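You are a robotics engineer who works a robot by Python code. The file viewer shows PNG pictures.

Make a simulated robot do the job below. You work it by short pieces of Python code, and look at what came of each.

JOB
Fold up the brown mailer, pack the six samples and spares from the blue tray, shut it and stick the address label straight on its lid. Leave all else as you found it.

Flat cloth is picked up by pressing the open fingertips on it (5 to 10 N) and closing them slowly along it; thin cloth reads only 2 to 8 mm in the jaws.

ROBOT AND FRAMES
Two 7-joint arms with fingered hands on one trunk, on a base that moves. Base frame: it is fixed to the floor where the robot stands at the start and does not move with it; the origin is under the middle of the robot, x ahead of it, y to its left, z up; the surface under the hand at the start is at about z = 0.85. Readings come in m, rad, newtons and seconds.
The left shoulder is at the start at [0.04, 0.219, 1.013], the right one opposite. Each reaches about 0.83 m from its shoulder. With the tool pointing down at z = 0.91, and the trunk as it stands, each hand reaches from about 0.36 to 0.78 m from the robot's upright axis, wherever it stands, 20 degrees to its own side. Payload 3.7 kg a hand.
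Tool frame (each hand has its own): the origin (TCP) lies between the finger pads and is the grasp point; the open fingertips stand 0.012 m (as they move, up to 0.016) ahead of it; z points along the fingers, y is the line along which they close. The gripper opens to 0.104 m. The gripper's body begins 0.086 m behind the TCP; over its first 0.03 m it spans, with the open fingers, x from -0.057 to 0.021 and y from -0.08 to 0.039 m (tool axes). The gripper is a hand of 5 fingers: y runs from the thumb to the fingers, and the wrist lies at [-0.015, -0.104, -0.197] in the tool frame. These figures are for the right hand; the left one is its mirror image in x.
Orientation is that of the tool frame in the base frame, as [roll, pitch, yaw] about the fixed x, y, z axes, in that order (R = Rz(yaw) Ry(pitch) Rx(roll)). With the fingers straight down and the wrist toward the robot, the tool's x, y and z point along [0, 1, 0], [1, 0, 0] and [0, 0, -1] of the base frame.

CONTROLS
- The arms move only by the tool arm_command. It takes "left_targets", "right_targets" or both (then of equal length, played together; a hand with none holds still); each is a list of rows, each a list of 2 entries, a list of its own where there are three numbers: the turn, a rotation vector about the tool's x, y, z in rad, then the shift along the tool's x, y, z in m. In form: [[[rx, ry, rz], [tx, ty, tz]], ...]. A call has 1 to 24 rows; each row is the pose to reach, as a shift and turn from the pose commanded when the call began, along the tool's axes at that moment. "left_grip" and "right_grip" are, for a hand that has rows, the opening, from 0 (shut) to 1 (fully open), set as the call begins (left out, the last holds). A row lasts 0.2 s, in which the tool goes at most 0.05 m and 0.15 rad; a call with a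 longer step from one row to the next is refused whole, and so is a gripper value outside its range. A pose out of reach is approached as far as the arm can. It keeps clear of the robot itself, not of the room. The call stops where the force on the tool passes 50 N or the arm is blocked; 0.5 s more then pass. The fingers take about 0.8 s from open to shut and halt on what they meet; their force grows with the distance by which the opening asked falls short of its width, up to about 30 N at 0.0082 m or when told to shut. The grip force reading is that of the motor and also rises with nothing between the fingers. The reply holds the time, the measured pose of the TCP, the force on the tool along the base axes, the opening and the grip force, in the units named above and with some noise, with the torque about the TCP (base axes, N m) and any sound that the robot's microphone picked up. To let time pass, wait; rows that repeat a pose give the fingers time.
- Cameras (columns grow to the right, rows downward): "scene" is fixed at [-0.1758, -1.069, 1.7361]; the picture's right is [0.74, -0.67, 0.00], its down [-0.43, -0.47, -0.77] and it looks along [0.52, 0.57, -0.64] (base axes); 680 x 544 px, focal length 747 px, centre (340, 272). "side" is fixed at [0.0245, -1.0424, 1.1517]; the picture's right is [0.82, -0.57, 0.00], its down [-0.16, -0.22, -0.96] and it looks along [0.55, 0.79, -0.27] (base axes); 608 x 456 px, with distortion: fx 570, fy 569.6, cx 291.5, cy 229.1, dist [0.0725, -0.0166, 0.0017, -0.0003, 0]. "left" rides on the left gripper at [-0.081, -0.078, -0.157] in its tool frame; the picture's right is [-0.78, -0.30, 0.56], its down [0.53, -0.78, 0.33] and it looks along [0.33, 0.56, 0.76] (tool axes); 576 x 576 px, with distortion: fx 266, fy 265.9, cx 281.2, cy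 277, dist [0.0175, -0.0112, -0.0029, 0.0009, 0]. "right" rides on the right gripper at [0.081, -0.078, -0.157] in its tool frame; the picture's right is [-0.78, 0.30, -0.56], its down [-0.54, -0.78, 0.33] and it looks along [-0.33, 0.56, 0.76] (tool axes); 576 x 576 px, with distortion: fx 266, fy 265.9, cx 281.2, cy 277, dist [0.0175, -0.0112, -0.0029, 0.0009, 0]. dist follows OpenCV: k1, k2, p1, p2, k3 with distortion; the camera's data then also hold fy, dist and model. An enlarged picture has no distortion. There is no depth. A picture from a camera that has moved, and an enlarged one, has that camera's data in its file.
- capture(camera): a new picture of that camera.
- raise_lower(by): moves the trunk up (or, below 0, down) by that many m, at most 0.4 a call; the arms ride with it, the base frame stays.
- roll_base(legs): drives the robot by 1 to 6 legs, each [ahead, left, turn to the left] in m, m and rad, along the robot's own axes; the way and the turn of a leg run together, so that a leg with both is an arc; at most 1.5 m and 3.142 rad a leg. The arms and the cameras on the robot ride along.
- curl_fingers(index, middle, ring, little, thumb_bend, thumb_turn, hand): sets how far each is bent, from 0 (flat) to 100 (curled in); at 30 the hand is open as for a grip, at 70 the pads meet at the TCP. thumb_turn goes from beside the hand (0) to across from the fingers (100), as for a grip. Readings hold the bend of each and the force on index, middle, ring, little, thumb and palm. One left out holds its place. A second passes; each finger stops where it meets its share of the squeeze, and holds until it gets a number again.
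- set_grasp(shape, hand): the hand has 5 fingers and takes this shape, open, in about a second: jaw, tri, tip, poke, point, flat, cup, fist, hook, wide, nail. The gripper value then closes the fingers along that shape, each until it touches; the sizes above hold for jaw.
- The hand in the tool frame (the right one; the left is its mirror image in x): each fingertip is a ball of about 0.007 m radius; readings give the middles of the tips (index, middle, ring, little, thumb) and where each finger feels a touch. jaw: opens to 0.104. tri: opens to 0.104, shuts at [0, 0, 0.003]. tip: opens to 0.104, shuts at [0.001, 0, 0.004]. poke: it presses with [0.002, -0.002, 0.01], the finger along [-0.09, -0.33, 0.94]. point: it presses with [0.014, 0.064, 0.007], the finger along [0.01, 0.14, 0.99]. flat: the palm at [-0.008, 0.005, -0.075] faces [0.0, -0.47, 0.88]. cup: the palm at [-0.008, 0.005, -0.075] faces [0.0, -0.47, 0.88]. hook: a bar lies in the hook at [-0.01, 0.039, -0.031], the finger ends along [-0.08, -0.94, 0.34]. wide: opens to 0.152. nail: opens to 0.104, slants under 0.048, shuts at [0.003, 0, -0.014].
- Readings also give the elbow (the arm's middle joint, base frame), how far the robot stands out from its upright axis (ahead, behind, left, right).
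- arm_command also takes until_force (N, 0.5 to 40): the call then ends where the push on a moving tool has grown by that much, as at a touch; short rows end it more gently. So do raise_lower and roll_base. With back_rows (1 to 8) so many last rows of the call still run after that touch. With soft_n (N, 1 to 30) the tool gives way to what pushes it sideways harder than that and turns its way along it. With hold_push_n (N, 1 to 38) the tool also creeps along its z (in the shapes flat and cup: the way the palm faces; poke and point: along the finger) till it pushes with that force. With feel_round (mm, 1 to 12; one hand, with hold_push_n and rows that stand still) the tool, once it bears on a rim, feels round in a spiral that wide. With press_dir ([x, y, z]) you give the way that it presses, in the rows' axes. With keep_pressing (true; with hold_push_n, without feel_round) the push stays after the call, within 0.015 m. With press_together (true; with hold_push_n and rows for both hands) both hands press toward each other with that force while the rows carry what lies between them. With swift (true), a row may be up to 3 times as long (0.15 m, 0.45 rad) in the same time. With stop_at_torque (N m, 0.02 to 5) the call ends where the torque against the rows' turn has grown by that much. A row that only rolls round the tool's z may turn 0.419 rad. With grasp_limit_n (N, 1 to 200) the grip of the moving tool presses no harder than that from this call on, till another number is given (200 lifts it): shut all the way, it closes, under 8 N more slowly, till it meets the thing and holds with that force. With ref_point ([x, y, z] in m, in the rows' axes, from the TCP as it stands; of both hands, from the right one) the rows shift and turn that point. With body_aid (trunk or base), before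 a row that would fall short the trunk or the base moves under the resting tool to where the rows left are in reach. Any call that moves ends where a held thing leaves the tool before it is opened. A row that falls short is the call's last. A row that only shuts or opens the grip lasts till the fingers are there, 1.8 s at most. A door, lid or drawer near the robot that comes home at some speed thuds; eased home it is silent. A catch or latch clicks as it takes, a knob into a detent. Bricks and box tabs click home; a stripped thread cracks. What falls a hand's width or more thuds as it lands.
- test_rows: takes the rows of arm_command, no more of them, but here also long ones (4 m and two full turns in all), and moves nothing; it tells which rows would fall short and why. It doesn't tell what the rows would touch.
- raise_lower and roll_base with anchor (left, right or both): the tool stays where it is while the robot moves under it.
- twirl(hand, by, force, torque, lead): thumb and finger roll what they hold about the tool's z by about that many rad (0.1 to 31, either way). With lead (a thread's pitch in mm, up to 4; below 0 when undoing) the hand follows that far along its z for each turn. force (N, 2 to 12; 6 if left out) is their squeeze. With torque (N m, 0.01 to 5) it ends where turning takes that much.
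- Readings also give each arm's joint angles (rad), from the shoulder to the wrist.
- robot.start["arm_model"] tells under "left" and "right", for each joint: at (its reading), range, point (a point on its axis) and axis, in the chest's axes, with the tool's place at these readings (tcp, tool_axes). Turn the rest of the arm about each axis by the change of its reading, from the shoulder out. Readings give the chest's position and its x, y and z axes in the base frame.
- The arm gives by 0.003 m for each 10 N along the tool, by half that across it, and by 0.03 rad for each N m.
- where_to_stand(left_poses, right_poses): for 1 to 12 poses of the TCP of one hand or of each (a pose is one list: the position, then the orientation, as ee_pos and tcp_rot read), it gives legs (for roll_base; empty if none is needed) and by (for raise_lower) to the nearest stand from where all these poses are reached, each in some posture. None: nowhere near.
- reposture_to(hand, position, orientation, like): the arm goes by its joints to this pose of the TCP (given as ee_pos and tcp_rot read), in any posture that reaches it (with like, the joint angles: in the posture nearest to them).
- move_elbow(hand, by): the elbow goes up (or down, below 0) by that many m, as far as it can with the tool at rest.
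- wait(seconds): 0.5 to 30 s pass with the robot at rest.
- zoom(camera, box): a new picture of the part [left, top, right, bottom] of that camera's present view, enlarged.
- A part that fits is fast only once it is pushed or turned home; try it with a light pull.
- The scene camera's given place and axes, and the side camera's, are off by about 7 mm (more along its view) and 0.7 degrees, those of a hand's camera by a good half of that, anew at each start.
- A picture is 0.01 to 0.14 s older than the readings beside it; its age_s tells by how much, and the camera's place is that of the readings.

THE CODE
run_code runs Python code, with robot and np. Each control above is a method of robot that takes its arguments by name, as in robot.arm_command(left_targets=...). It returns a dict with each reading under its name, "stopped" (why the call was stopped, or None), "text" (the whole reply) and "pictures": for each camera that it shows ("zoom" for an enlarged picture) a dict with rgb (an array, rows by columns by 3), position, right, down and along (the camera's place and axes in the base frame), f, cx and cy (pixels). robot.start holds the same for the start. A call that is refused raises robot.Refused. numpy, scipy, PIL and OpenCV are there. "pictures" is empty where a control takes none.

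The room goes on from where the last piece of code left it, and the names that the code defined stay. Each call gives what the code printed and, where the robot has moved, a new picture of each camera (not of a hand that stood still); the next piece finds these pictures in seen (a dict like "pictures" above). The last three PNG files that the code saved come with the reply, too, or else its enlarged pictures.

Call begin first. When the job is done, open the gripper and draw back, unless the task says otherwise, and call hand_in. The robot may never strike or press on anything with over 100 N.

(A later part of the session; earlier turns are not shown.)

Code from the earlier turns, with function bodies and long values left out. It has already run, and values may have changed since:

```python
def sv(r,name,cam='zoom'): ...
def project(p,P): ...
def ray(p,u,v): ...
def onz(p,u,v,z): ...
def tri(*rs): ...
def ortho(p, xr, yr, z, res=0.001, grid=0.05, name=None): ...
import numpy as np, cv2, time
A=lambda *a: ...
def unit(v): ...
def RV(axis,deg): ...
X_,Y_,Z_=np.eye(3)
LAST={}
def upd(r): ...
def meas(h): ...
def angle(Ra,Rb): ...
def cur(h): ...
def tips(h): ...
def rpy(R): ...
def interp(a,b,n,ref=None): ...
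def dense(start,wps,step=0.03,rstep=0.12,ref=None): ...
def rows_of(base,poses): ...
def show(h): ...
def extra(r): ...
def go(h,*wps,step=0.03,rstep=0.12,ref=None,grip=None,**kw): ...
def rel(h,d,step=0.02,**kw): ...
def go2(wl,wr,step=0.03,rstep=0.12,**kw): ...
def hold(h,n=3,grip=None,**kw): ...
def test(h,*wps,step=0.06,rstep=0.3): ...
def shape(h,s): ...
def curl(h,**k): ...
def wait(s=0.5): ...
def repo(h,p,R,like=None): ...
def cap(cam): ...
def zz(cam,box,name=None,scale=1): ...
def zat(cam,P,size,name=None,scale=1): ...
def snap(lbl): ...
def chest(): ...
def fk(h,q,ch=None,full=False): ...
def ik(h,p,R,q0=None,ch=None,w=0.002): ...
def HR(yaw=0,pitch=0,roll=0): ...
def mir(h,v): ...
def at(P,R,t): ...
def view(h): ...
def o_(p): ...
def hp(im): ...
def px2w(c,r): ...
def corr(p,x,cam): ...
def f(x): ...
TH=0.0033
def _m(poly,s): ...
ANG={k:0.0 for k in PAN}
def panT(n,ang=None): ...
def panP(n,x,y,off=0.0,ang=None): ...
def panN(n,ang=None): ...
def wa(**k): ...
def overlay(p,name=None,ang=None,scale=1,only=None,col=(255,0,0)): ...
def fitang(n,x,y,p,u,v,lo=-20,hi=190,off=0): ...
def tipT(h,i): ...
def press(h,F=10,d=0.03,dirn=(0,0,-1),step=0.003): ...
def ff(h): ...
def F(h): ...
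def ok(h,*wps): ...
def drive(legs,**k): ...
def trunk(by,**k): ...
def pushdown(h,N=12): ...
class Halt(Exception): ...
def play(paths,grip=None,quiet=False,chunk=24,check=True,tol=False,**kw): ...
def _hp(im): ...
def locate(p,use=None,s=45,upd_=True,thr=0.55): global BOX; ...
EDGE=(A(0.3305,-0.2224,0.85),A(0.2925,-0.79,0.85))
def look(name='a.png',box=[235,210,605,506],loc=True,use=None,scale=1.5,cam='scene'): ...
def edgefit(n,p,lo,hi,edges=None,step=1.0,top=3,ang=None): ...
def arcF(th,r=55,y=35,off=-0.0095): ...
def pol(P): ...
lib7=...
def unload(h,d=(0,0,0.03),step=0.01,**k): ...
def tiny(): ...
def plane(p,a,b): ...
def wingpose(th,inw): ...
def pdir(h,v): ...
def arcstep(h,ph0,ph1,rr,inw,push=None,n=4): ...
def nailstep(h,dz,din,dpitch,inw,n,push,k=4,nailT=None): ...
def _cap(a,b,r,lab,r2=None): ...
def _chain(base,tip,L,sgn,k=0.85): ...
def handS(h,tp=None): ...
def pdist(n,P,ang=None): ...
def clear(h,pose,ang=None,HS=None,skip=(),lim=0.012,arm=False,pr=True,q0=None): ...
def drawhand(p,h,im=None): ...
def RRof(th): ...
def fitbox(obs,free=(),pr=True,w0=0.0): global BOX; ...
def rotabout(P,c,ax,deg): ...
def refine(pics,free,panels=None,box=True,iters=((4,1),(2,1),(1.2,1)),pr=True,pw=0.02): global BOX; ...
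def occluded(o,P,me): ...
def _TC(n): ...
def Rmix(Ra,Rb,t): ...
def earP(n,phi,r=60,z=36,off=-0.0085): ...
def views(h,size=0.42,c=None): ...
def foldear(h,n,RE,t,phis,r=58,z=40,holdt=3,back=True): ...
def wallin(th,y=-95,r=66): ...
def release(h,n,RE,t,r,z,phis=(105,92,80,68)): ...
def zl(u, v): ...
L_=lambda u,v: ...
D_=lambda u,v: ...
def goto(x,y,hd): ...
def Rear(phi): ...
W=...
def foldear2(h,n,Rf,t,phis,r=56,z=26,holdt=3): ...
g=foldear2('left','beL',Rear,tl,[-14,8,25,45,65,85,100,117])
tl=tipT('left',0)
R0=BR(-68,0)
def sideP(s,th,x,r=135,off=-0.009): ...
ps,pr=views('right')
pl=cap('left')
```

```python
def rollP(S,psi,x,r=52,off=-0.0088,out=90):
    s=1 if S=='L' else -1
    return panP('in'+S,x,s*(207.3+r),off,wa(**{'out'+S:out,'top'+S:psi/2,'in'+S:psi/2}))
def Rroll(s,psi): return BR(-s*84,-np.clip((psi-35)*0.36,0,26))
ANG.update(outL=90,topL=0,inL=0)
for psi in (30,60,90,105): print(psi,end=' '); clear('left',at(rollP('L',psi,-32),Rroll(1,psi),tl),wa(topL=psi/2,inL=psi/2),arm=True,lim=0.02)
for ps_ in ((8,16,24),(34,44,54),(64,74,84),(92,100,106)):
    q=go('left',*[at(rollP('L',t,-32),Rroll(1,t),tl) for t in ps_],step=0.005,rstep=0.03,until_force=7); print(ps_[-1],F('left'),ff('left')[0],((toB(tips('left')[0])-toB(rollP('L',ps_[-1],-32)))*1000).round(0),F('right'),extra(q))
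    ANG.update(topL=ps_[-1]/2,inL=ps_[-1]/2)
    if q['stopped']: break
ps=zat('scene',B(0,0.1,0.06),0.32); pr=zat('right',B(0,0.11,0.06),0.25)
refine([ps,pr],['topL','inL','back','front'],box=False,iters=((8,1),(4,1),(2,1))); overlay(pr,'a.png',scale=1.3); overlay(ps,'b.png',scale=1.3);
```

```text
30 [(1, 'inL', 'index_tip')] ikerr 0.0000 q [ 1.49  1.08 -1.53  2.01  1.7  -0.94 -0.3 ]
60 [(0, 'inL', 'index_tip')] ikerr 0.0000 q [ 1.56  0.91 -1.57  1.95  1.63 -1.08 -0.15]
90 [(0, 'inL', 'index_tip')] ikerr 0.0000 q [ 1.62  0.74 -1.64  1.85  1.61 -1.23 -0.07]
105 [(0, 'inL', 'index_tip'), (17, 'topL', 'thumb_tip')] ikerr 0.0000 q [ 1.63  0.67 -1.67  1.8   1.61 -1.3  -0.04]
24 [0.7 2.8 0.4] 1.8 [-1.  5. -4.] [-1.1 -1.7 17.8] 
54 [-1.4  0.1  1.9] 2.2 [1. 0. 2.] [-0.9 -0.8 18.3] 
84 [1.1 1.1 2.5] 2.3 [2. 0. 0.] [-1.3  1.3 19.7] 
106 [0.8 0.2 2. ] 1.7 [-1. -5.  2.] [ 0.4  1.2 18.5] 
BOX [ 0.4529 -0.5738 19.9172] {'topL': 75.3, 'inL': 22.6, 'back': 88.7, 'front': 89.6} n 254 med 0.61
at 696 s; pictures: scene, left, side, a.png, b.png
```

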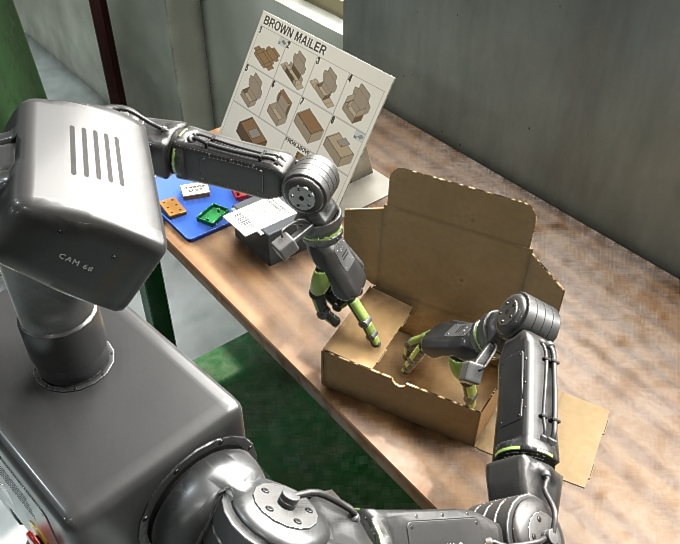

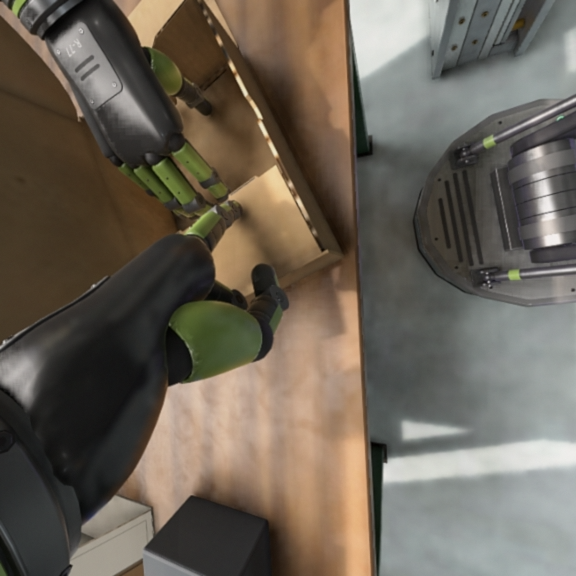

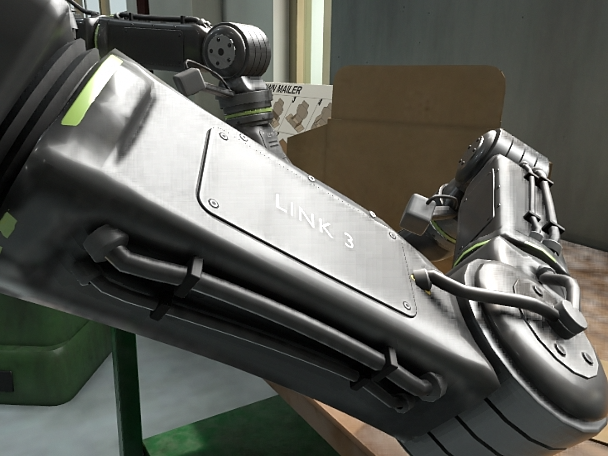

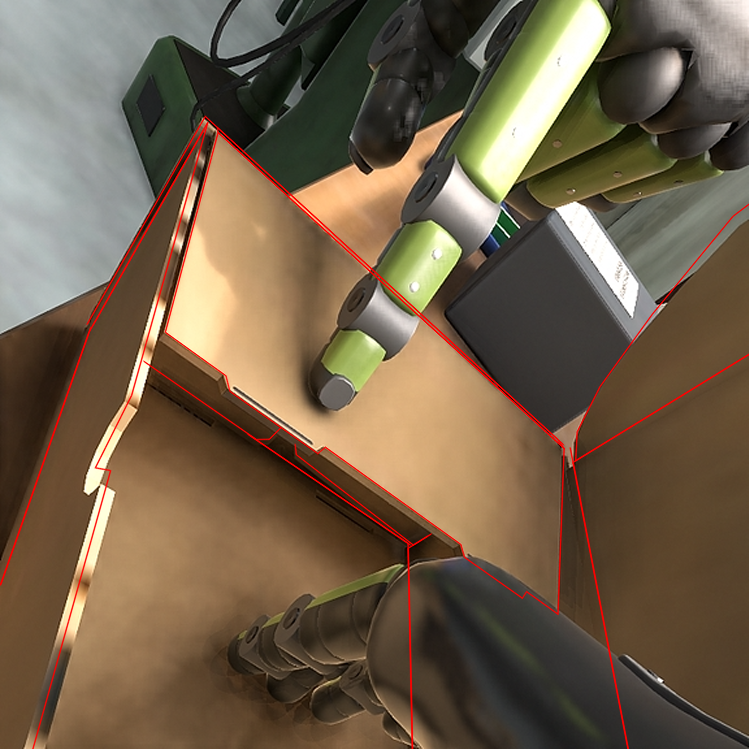

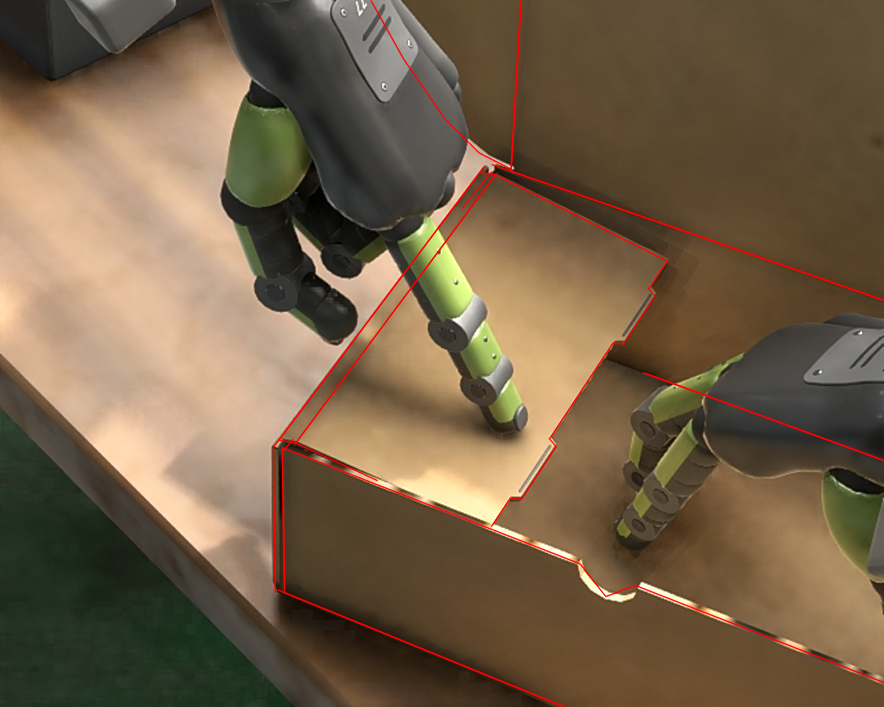

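```python
def rollP(S,psi,x,r=52,off=-0.0078,out=90):
    s=1 if S=='L' else -1; t=min(90,psi*0.7)
    return panP('in'+S,x,s*(207.3+r),off,wa(**{'out'+S:out,'top'+S:t,'in'+S:psi-t}))
def Rroll(s,psi): return BR(-s*84,-np.clip((psi-35)*0.36,0,26)-np.clip((psi-105)*0.55,0,14))
clear('left',at(rollP('L',126,-32),Rroll(1,126),tl),wa(topL=88,inL=38),arm=True,lim=0.02)
q=go('left',*[at(rollP('L',t,-32),Rroll(1,t),tl) for t in (108,114,120,126)],step=0.005,rstep=0.03,until_force=6); print(F('left'),ff('left'))
ANG.update(topL=88,inL=36)
ps=zat('scene',B(0,0.1,0.06),0.32); pr=zat('right',B(0,0.11,0.06),0.25)
refine([ps,pr],['topL','inL','outL'],box=False,iters=((8,1),(4,1),(2,1))); overlay(ps,'b.png');
wait(3)
go('left',*[at(rollP('L',t,-32,off=-0.009),Rroll(1,t),tl) for t in (115,100,85,70,55,40,25)],at(sideP(1,85,-0.032,r=150),BR(-84,0),tl),at(sideP(1,68,-0.032,r=170),BR(-84,0),tl),step=0.012,until_force=6)
print(F('left'),ff('left'))
ps=zat('scene',B(0,0.1,0.06),0.4,'a.png',1.3); pr=zat('right',B(0,0.11,0.06),0.3,'c.png')
```

```text
[(3, 'inL', 'index_tip'), (8, 'topL', 'thumb_tip'), (11, 'outL', 'thumb_tip'), (14, 'feL', 'thumb_tip')] ikerr 0.0000 q [ 1.65  0.51 -1.72  1.67  1.63 -1.47 -0.02]
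[ 0.7 -0.2  1.8] [1.9, 0.0, 0.0, 0.1, 0.0, 0.0]
BOX [ 0.4529 -0.5738 19.9172] {'topL': 78.1, 'inL': 45.0, 'outL': 89.0} n 177 med 0.52
[-0.2  0.   0.5] [0.0, 0.0, 0.0, 0.0, 0.1, 0.0]
at 712 s; pictures: scene, left, side, b.png, a.png, c.png
```

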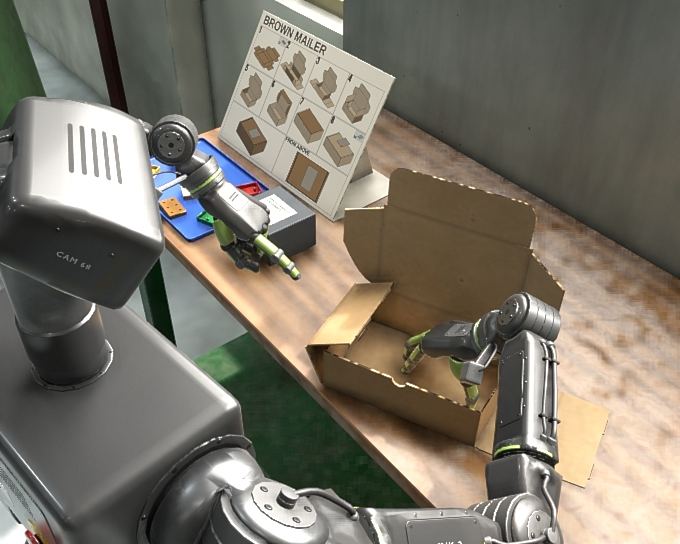

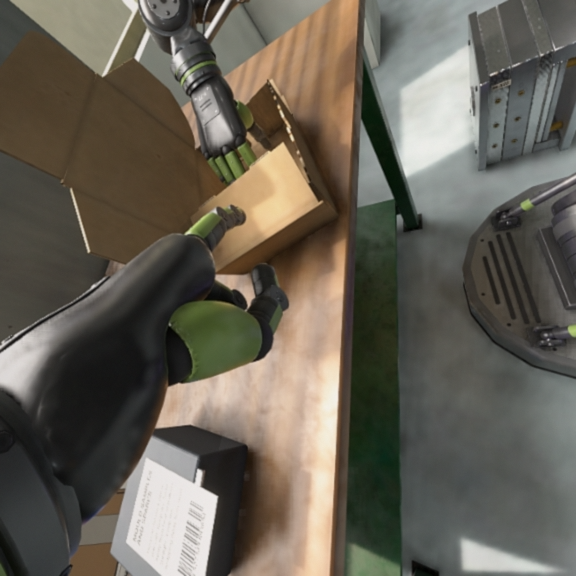

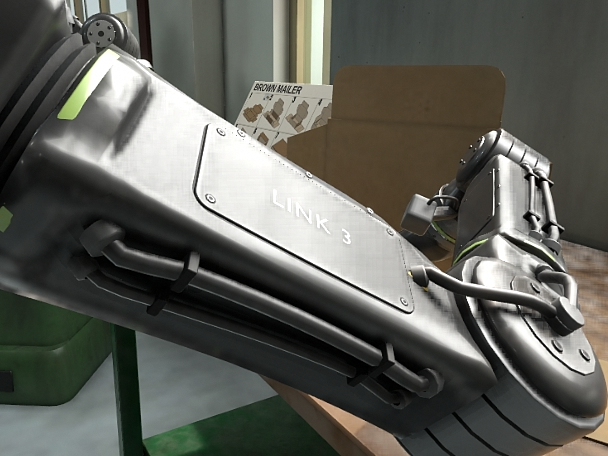

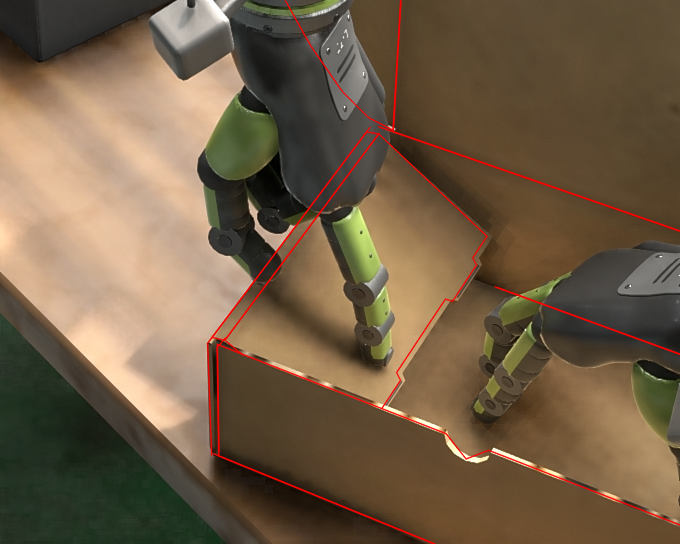

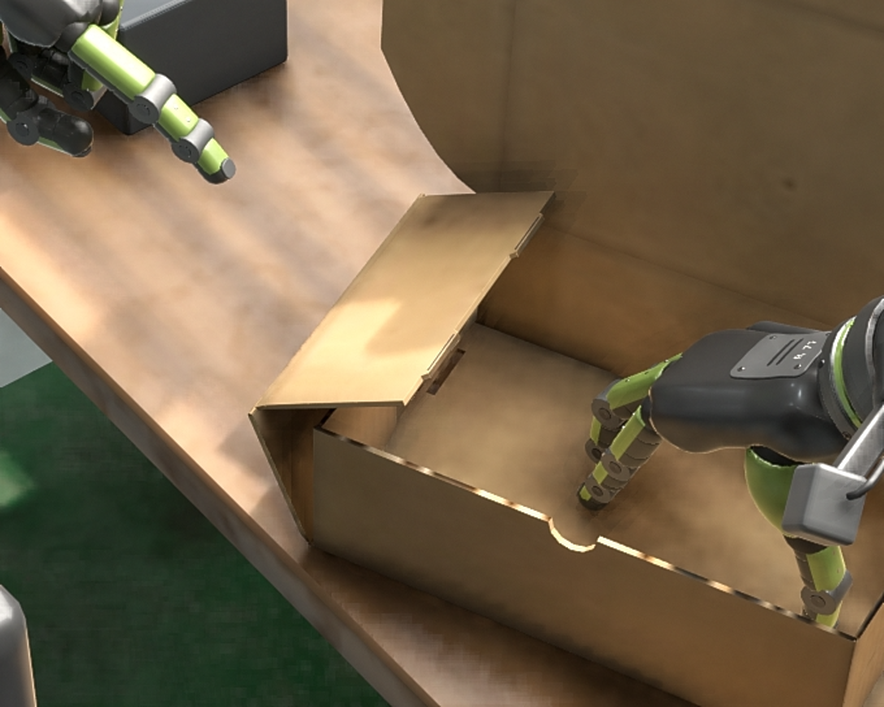

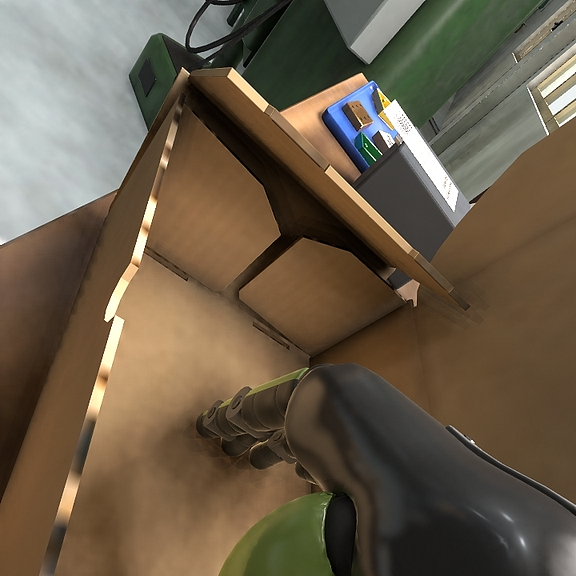

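```python
ANG.update(outL=65,topL=55,inL=32)
refine([ps,pr],['topL','inL','outL'],box=False,iters=((12,1),(8,1),(4,1),(2,1)))
shape('left','jaw'); hold('left',3,grip=0.8); print(LAST['left_fingertips'])
libB=r'''
def jawpose(s,ut,zt,uf,zf,x=-0.012):
    """thumb tip at (ut,zt), finger tips at (uf,zf) in mm; u inward from the side crease; s=+1 left side"""
    T=B(x,s*(0.1255-ut/1e3),zt/1e3); Fg=B(x,s*(0.1255-uf/1e3),zf/1e3); d=np.linalg.norm(Fg-T)
    R=BR(-s*90,np.degrees(np.arctan2(zf-zt,uf-ut)))
    return ((T+Fg)/2-R@A(0,0,0.003),R),float(np.clip((d-0.014)/0.104,0,1))
def jawtips(h,g):
    y=0.007+0.052*g
    return mir(h,[[0.006,y,0.003],[-0.011,y,0.004],[-0.028,y,0],[-0.043,y,-0.013],[0,-y,0.003]])
def uz(S,P):
    b=toB(P)*1000; return np.round(np.c_[125.5-(1 if S=='L' else -1)*b.reshape(-1,3)[:,1],b.reshape(-1,3)[:,2]]).tolist()
'''
open('libB.py','w').write(libB); exec(libB)
SEQ=[((-42,42,28,122),None),((-9.5,38,58,110),(90,88)),((-9.5,36,59,88),(90,90)),((-9.5,36,60,67),(90,110)),((-9.5,36,52.5,48.5),(90,130)),((-9.5,36,38,36),(90,150)),((-9.5,36,26.5,33),(90,165)),((-9.5,36,15,32),(90,180))]
for k_,st in SEQ:
    pose,g=jawpose(1,*k_); a=ANG if st is None else wa(outL=st[0],topL=min(90,st[1]*0.63),inL=st[1]-min(90,st[1]*0.63))
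    print(k_,round(g,2),end=' '); clear('left',pose,a,handS('left',jawtips('left',g)),arm=True,lim=0.015)
tiny()
```

```text
BOX [ 0.4529 -0.5738 19.9172] {'topL': 9.8, 'inL': 76.4, 'outL': 72.0} n 337 med 0.7
[[-0.0066, 0.0496, 0.0033], [0.0116, 0.0495, 0.0033], [0.0278, 0.0491, 0.0001], [0.0419, 0.0493, -0.0154], [-0.0001, -0.05, 0.0038]]
(-42, 42, 28, 122) 0.89 [(11, 'inL', 'middle_tip')] ikerr 0.0001 q [ 0.54  0.9  -0.77  1.71  2.48 -0.71 -1.52]
(-9.5, 38, 58, 110) 0.81 [(1, 'outL', 'thumb_tip'), (5, 'feL', 'thumb_tip'), (13, 'beL', 'thumb_tip')] ikerr 0.0001 q [ 0.6   0.84 -0.84  1.7   2.38 -0.65 -1.44]
(-9.5, 36, 59, 88) 0.69 [(-1, 'inL', 'middle_tip'), (1, 'outL', 'thumb_tip'), (5, 'feL', 'thumb_tip'), (13, 'beL', 'thumb_tip')] ikerr 0.0001 q [ 0.8   0.89 -1.07  1.74  2.24 -0.57 -1.23]
(-9.5, 36, 60, 67) 0.6 [(-2, 'inL', 'middle_tip'), (1, 'outL', 'thumb_tip'), (5, 'feL', 'thumb_tip'), (13, 'beL', 'thumb_tip')] ikerr 0.0000 q [ 1.09  0.89 -1.36  1.77  1.97 -0.56 -0.85]
(-9.5, 36, 52.5, 48.5) 0.47 [(-2, 'inL', 'middle_tip'), (1, 'outL', 'thumb_tip'), (5, 'feL', 'thumb_tip'), (13, 'beL', 'thumb_tip')] ikerr 0.0000 q [ 1.25  0.83 -1.49  1.77  1.72 -0.68 -0.54]
(-9.5, 36, 38, 36) 0.32 [(-2, 'inL', 'middle_tip'), (1, 'outL', 'thumb_tip'), (5, 'feL', 'thumb_tip'), (13, 'beL', 'thumb_tip')] ikerr 0.0000 q [ 1.34  0.75 -1.55  1.74  1.6  -0.86 -0.37]
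(-9.5, 36, 26.5, 33) 0.21 [(-1, 'inL', 'middle_tip'), (1, 'outL', 'thumb_tip'), (5, 'feL', 'thumb_tip'), (13, 'beL', 'thumb_tip')] ikerr 0.0000 q [ 1.37  0.72 -1.57  1.73  1.57 -0.93 -0.32]
(-9.5, 36, 15, 32) 0.1 [(0, 'inL', 'middle_tip'), (1, 'outL', 'thumb_tip'), (2, 'feL', 'index_tip'), (7, 'beL', 'ring_tip')] ikerr 0.0000 q [ 1.4   0.69 -1.59  1.71  1.55 -1.   -0.29]
at 717 s; pictures: scene, left, side, z.png
```

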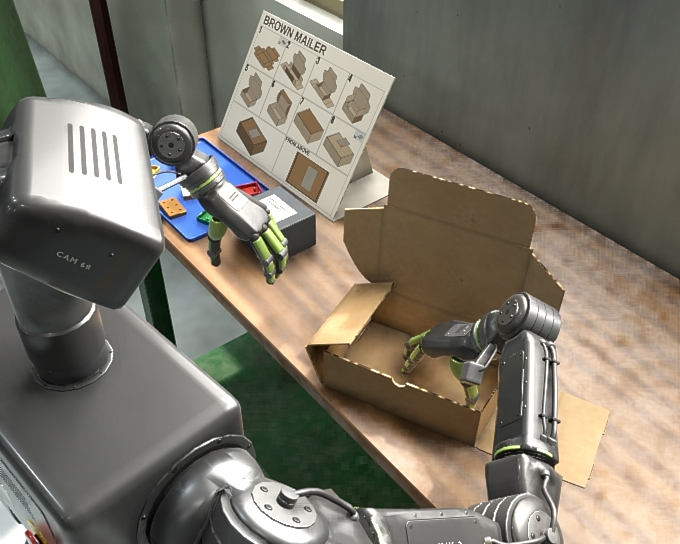

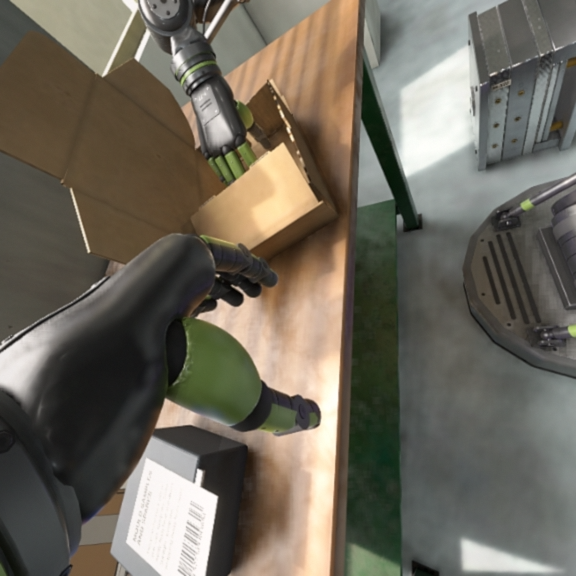

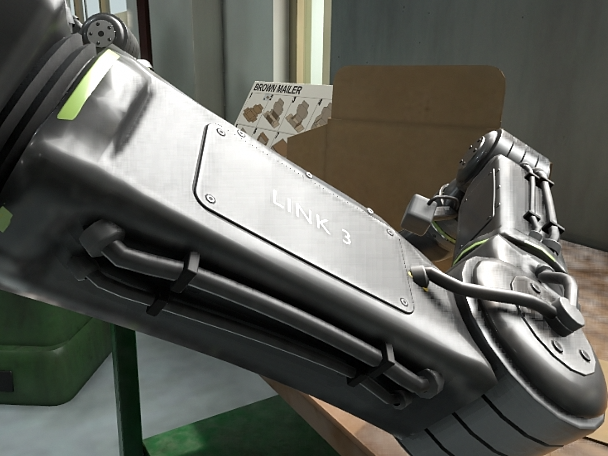

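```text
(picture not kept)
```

```python
p0,g0=jawpose(1,-62,50,8,130); p1,g1=jawpose(1,-42,42,28,122)
go('left',p0,p1,step=0.02,grip=g1,grasp_limit_n=200); show('left'); print(LAST['left_elbow'])
def jstep(h,s,k_,uf=8,**kw):
    pose,g=jawpose(s,*k_); q=go(h,pose,step=0.006,rstep=0.04,grip=g,until_force=uf,quiet=True,tol=True,**kw); wait(0.5); S='L' if s>0 else 'R'
    print(k_,round(g,2),'F',F(h),'ff',ff(h),'tips',uz(S,tips(h)[[4,1]]),q['stopped'] or '',extra(q)); return q
for k_ in [(-25,40,43,117),(-9.5,38,58,108),(-9.5,36,60,88),(-9.5,36,61,72)]:
    q=jstep('left',1,k_)
    if q['stopped'] or max(ff('left'))>12: break
ps=zat('scene',B(0,0.1,0.06),0.32,'a.png',1.3); pr=zat('right',B(0,0.11,0.06),0.25,'b.png')
```

```text
left p [ 0.3963 -0.4505  0.9332] rpy [131.3   0.   19.7] F [-0.1, -0.1, 0.1] gap 0.0926 ff [0.0, 0.0, 0.1, 0.1, 0.1, 0.1] q [ 0.68  0.98 -1.    1.71  2.72 -0.65 -1.7 ]
[0.085, -0.1015, 1.0361]
(-25, 40, 43, 117) 0.85 F [0.5 0.5 0.6] ff [0.1, 0.0, 0.1, 0.0, 0.1, 0.0] tips [[-26.0, 39.0], [44.0, 118.0]]  
(-9.5, 38, 58, 108) 0.8 F [-0.8  1.7 -1.3] ff [0.0, 0.0, 0.1, 0.1, 1.7, 0.1] tips [[-13.0, 36.0], [57.0, 108.0]]  
(-9.5, 36, 60, 88) 0.7 F [0.3 1.5 0.5] ff [0.0, 0.1, 0.0, 0.0, 1.4, 0.1] tips [[-9.0, 37.0], [56.0, 85.0]]  
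(-9.5, 36, 61, 72) 0.63 F [0.7 0.2 1.6] ff [0.1, 0.4, 0.5, 0.0, 0.4, 0.1] tips [[-9.0, 37.0], [58.0, 69.0]]
at 731 s; pictures: scene, left, side, a.png, b.png
```

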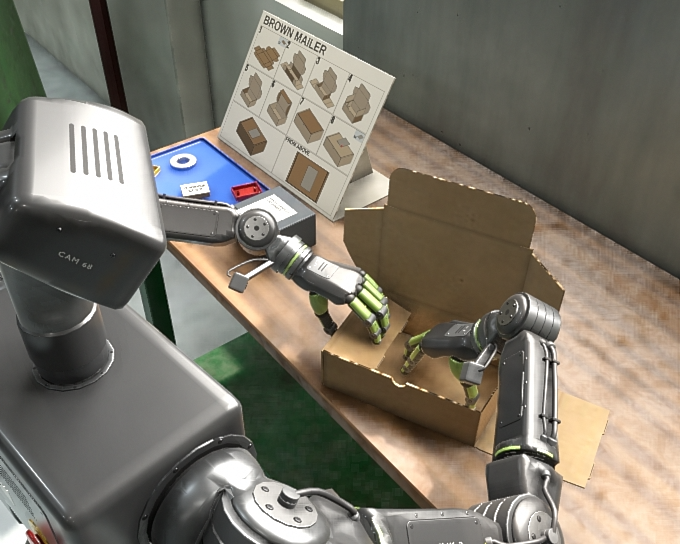

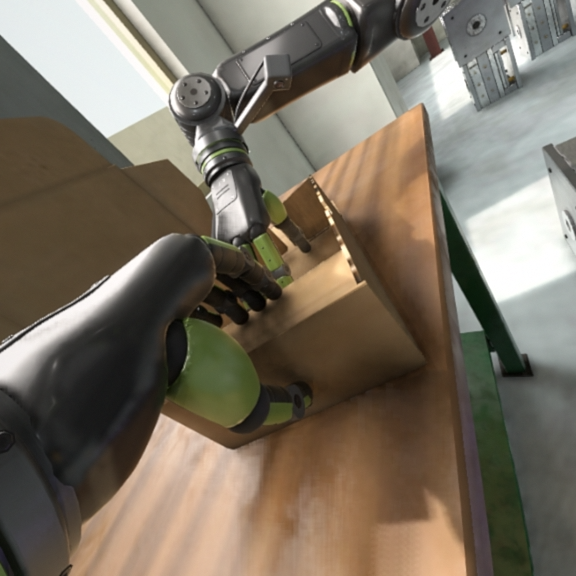

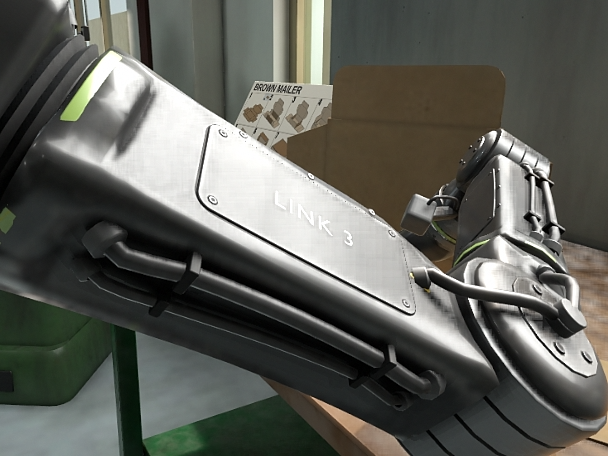

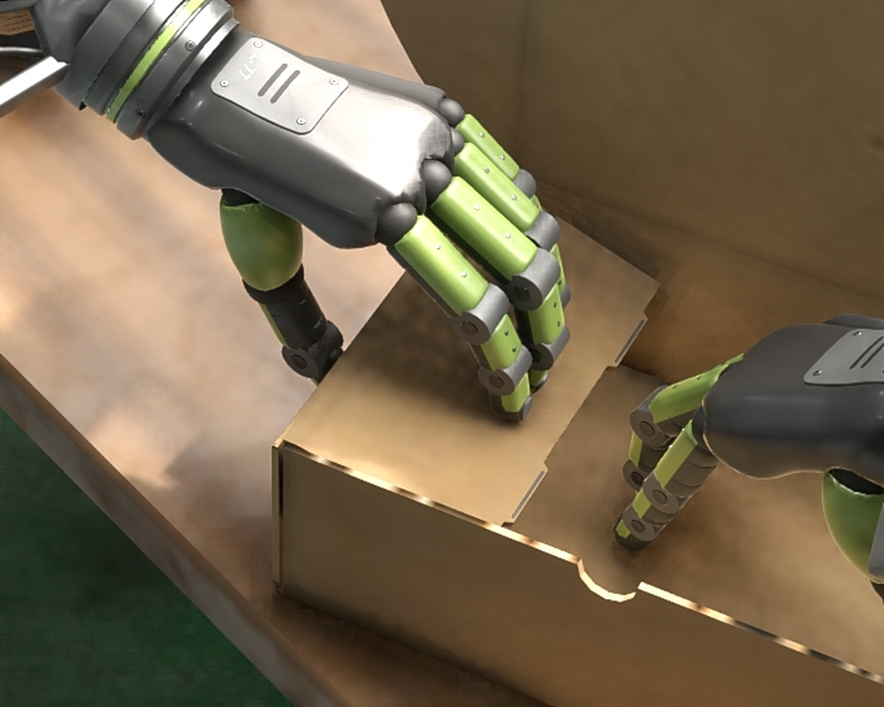

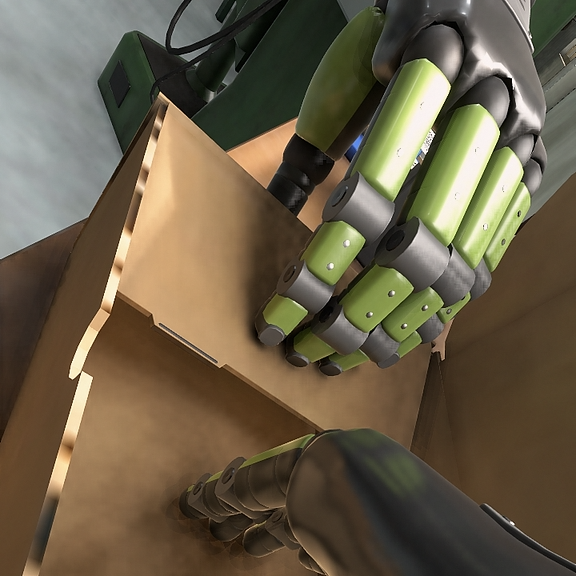

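```python
for k_ in [(-9,36,59,60),(-8.5,36,53,48),(-8.5,36,46,40),(-8.5,35,38,35),(-8.5,34,30,32),(-8.5,33,23,30)]:
    q=jstep('left',1,k_)
    if q['stopped'] or max(ff('left'))>14: break
ps=zat('scene',B(0,0.1,0.04),0.28,'a.png',1.3); pr=zat('right',B(0,0.11,0.04),0.22,'b.png',1.3)
```

```text
(-9, 36, 59, 60) 0.56 F [ 0.6 -0.2  0.3] ff [0.4, 0.3, 0.7, 0.0, 0.0, 0.0] tips [[-11.0, 34.0], [59.0, 58.0]]  
(-8.5, 36, 53, 48) 0.47 F [0.2 0.2 1.3] ff [0.5, 1.0, 0.0, 0.0, 1.3, 0.0] tips [[-10.0, 36.0], [53.0, 47.0]]  
(-8.5, 36, 46, 40) 0.39 F [0.  0.9 2.7] ff [1.1, 0.9, 0.1, 0.0, 2.8, 0.1] tips [[-9.0, 36.0], [45.0, 39.0]]  
(-8.5, 35, 38, 35) 0.31 F [-1.2  2.4  3. ] ff [0.6, 1.0, 0.0, 0.1, 2.6, 0.0] tips [[-8.0, 36.0], [35.0, 35.0]]  
(-8.5, 34, 30, 32) 0.24 F [-0.3  1.1  3.3] ff [1.0, 0.7, 0.0, 0.0, 2.5, 0.0] tips [[-8.0, 34.0], [29.0, 32.0]]  
(-8.5, 33, 23, 30) 0.17 F [-0.1 -1.1  3.9] ff [8.9, 5.7, 2.0, 0.0, 14.2, 0.0] tips [[-8.0, 35.0], [26.0, 31.0]]
at 743 s; pictures: scene, left, side, a.png, b.png
```

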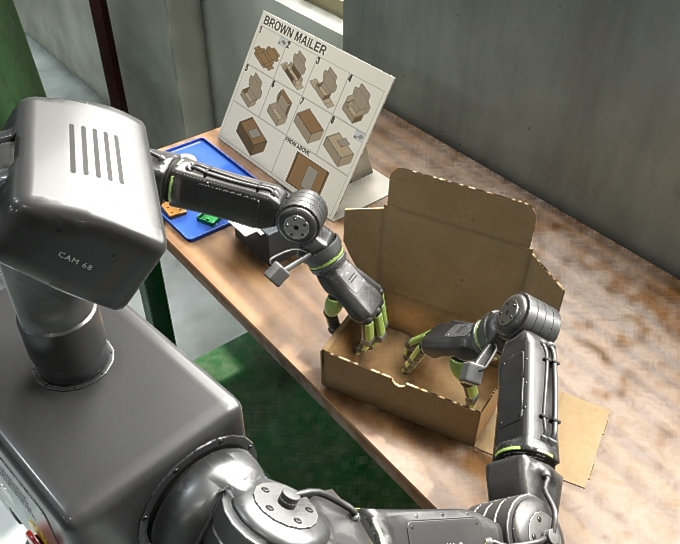

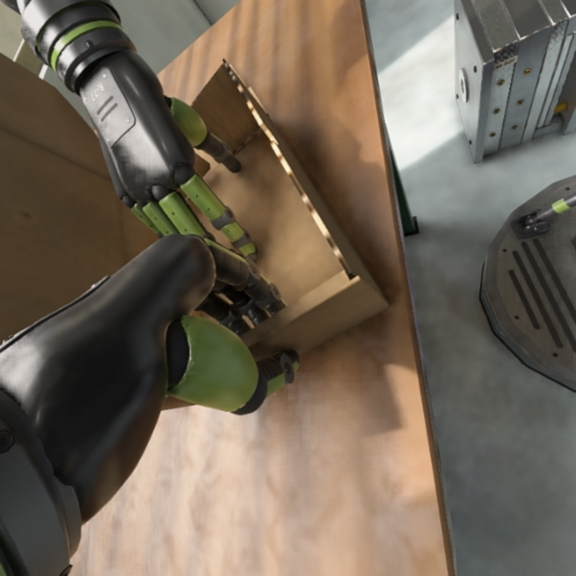

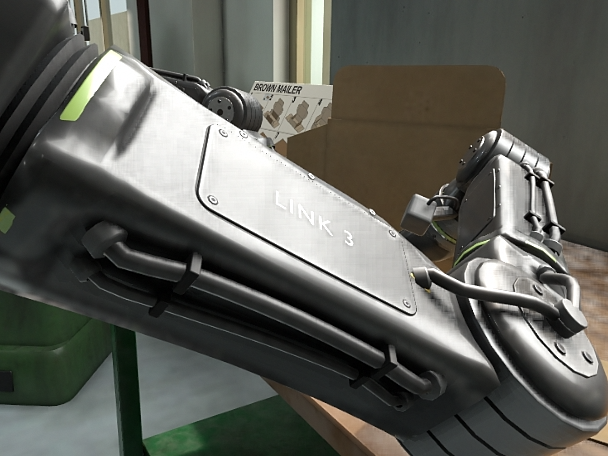

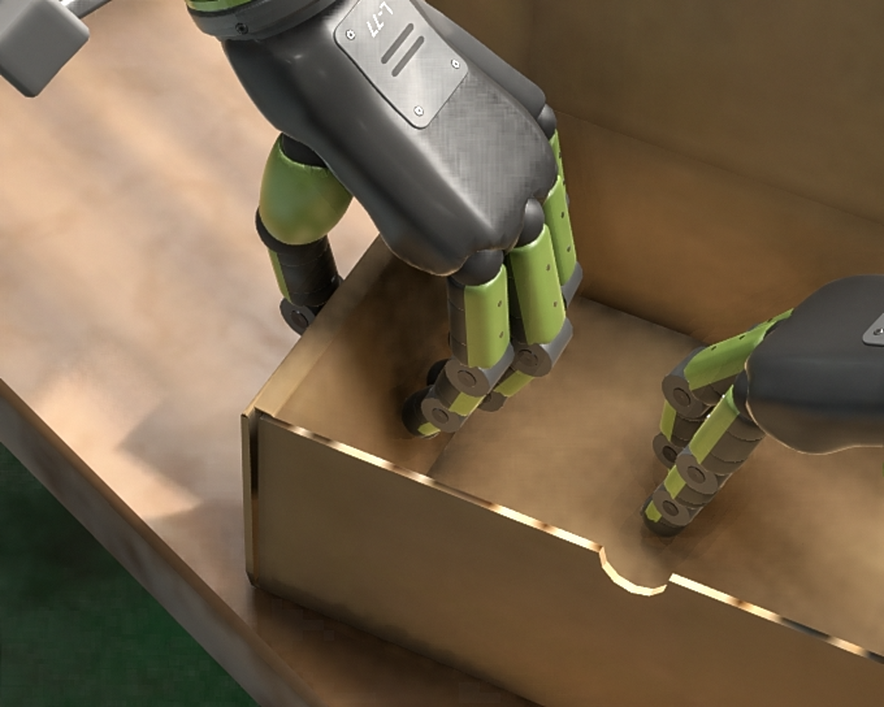

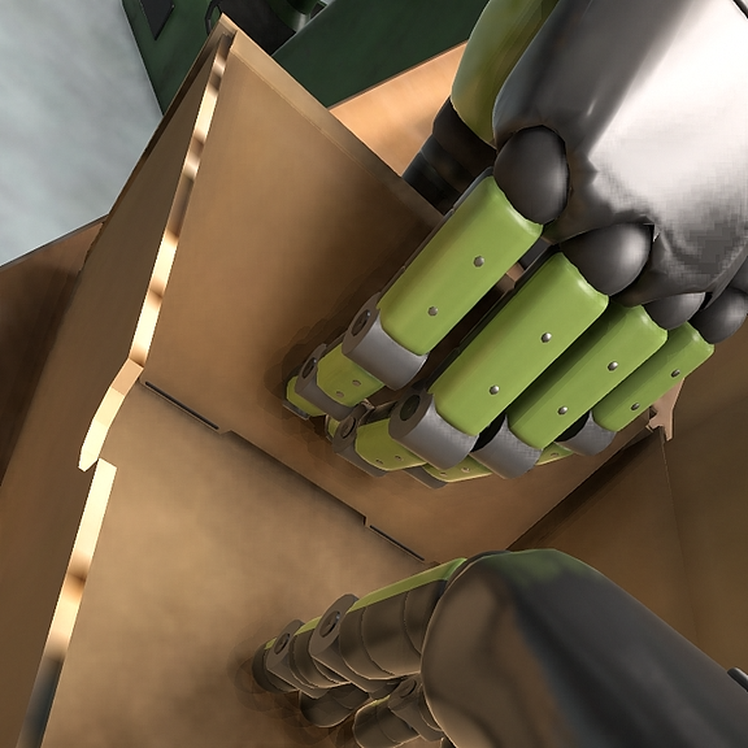

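```python
for k_ in [(-8.5,33,19,30),(-8.5,33,15,30)]:
    q=jstep('left',1,k_,uf=12)
    if q['stopped']: break
print(q['text'][-600:])
pr=zat('right',B(0,0.11,0.03),0.2,'b.png',1.3)
```

```text
(-8.5, 33, 19, 30) 0.13 F [0.1 0.2 3.9] ff [8.1, 4.1, 1.1, 0.0, 12.9, 0.0] tips [[-6.0, 35.0], [21.0, 31.0]]  
(-8.5, 33, 15, 30) 0.09 F [-0.6  0.7  2.2] ff [5.6, 4.3, 0.1, 0.1, 11.4, 0.0] tips [[-6.0, 34.0], [13.0, 31.0]]  
, [-0.0271, 0.0595, 0.0003], [-0.0425, 0.0555, -0.0183], [0.0009, -0.0565, 0.0006]]
right_touch: [-, [-0.0082, 0.0614, 0.012], -, -, [0.0046, -0.0629, 0.0082]]
right_joint angles: [0.93, 0.361, -0.824, 1.285, 1.421, -1.428, -1.03]
right_elbow: [0.2505, -0.8845, 1.0093]
left joints allow a turn about the tool's z of: [2.618, -3.142]
trunk travel left (down, up): [-0.411, 0.06]
robot x, y, heading: [-0.0569, -0.5823, 0.056]
stands out: [0.588, 0.335, 0.482, 0.396]
chest position: [-0.0585, -0.5815, 1.1745]
chest axes: [[0.9986, 0.0523, -0.0007], [-0.0523, 0.9986, -0.0007], [0.0007, 0.0008, 1.0]]
at 747 s; pictures: scene, left, side, b.png
```

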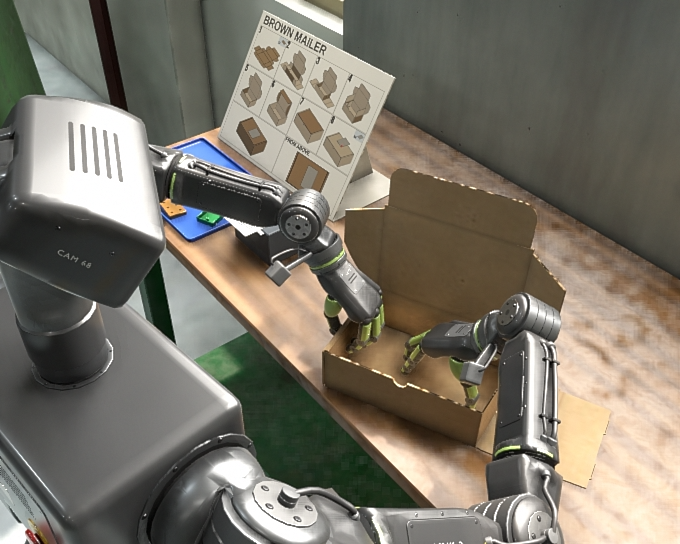

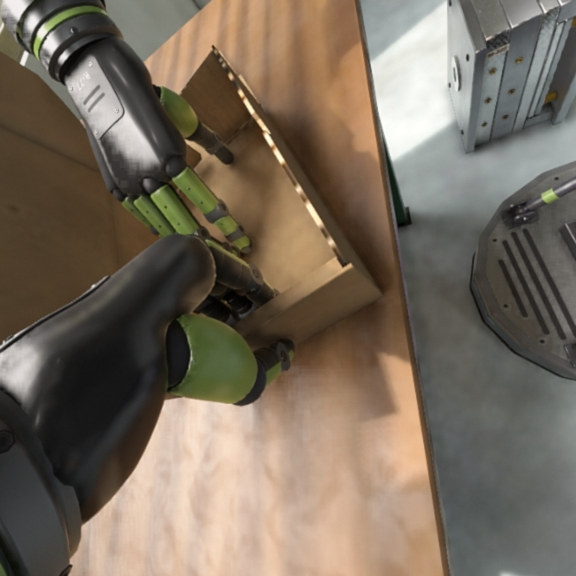

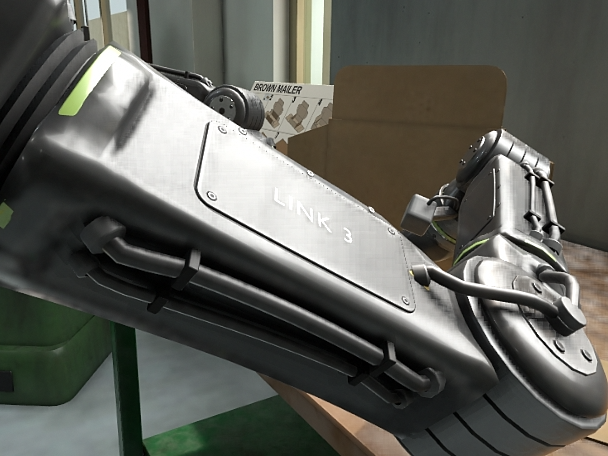

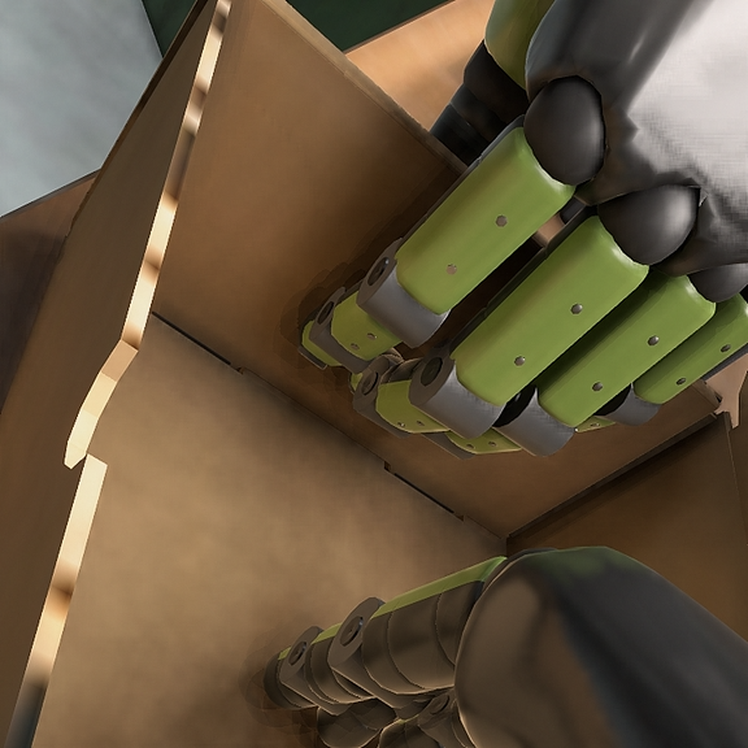

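```python
print([ (k,LAST[k]) for k in LAST if k not in robot.start and not k.endswith('touch')])
KNOWN=set(robot.start.keys())|{'left_touch','right_touch'}
def extra(r):
    out=[]
    for l in r['text'].split('\n'):
        k=l.split(':')[0]
        if k in KNOWN or 'joints allow' in k or l.startswith('at ') and 'pictures' in l: continue
        out.append(l)
    return ' | '.join(out)
lib7+='''
KNOWN=set(robot.start.keys())|{'left_touch','right_touch'}
def extra(r):
    out=[]
    for l in r['text'].split('\\n'):
        k=l.split(':')[0]
        if k in KNOWN or 'joints allow' in k or l.startswith('at ') and 'pictures' in l: continue
        out.append(l)
    return ' | '.join(out)
'''; open('lib7.py','w').write(lib7)
q=hold('left',3,grip=0.0,grasp_limit_n=22); print(ff('left'),uz('L',tips('left')[[4,1]]),LAST['left_finger_gap'])
q=hold('left',4,grip=0.45,grasp_limit_n=200); print(ff('left'))
rel('left',(0,0,0.08),until_force=4)
ps=zat('scene',B(0,0.1,0.04),0.28,'a.png',1.3); pr=zat('right',B(0,0.11,0.03),0.2,'b.png',1.3)
```

```text
[("right joints allow a turn about the tool's z of", [2.443, -1.396]), ('left_mean force', [-0.37, 1.75, 2.69]), ('right_mean force', [0.73, -0.13, 18.52]), ("left joints allow a turn about the tool's z of", [2.618, -3.142]), ('taken', ''), ('stopped in row 7 (right hand)', "the force on the tool changed by as much as was asked; the commanded pose now lies on the row's line, as far along as the tool got"), ('stopped in row 5 (right hand)', "the force on the tool changed by as much as was asked; the commanded pose now lies on the row's line, as far along as the tool got"), ('right_still pressing with', 18), ('left hand out of reach, approached as far as the arm can', 'row 6 (row 6: joint 4 at its end (1 is at the shoulder); short by 0.011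 m and 0.0 rad)'), ('stopped in row 8 (left hand)', "the force on the tool changed by as much as was asked; the commanded pose now lies on the row's line, as far along as the tool got"), ('left_still pressing with', 18), ('stopped in row 8 (right hand)', "the force on the tool changed by as much as was asked; the commanded pose now lies on the row's line, as far along as the tool got"), ('stopped in row 9 (right hand)', "the force on the tool changed by as much as was asked; the commanded pose now lies on the row's line, as far along as the tool got"), ('stopped in row 7 (left hand)', "the force on the tool changed by as much as was asked; the commanded pose now lies on the row's line, as far along as the tool got"), ('stopped in row 6 (right hand)', "the force on the tool changed by as much as was asked; the commanded pose now lies on the row's line, as far along as the tool got"), ('stopped in row 3 (right hand)', "the force on the tool changed by as much as was asked; the commanded pose now lies on the row's line, as far along as the tool got"), ('heard', 'click, click')]
  >> None left_mean force: [-0.26, -0.73, 0.52] | right_mean force: [0.9, -0.41, 18.91] | right_still pressing with: 18 | heard: click, click
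[9.9, 6.8, 0.6, 1.7, 17.7, 0.1] [[-5.0, 33.0], [13.0, 28.0]] 0.0061
  >> None left_mean force: [-0.31, -0.46, -0.17] | right_mean force: [0.59, -0.1, 19.01] | right_still pressing with: 18
[0.0, 0.0, 0.0, 0.0, 0.1, 0.0]
  >> None right_still pressing with: 18
at 758 s; pictures: scene, left, side, a.png, b.png
```

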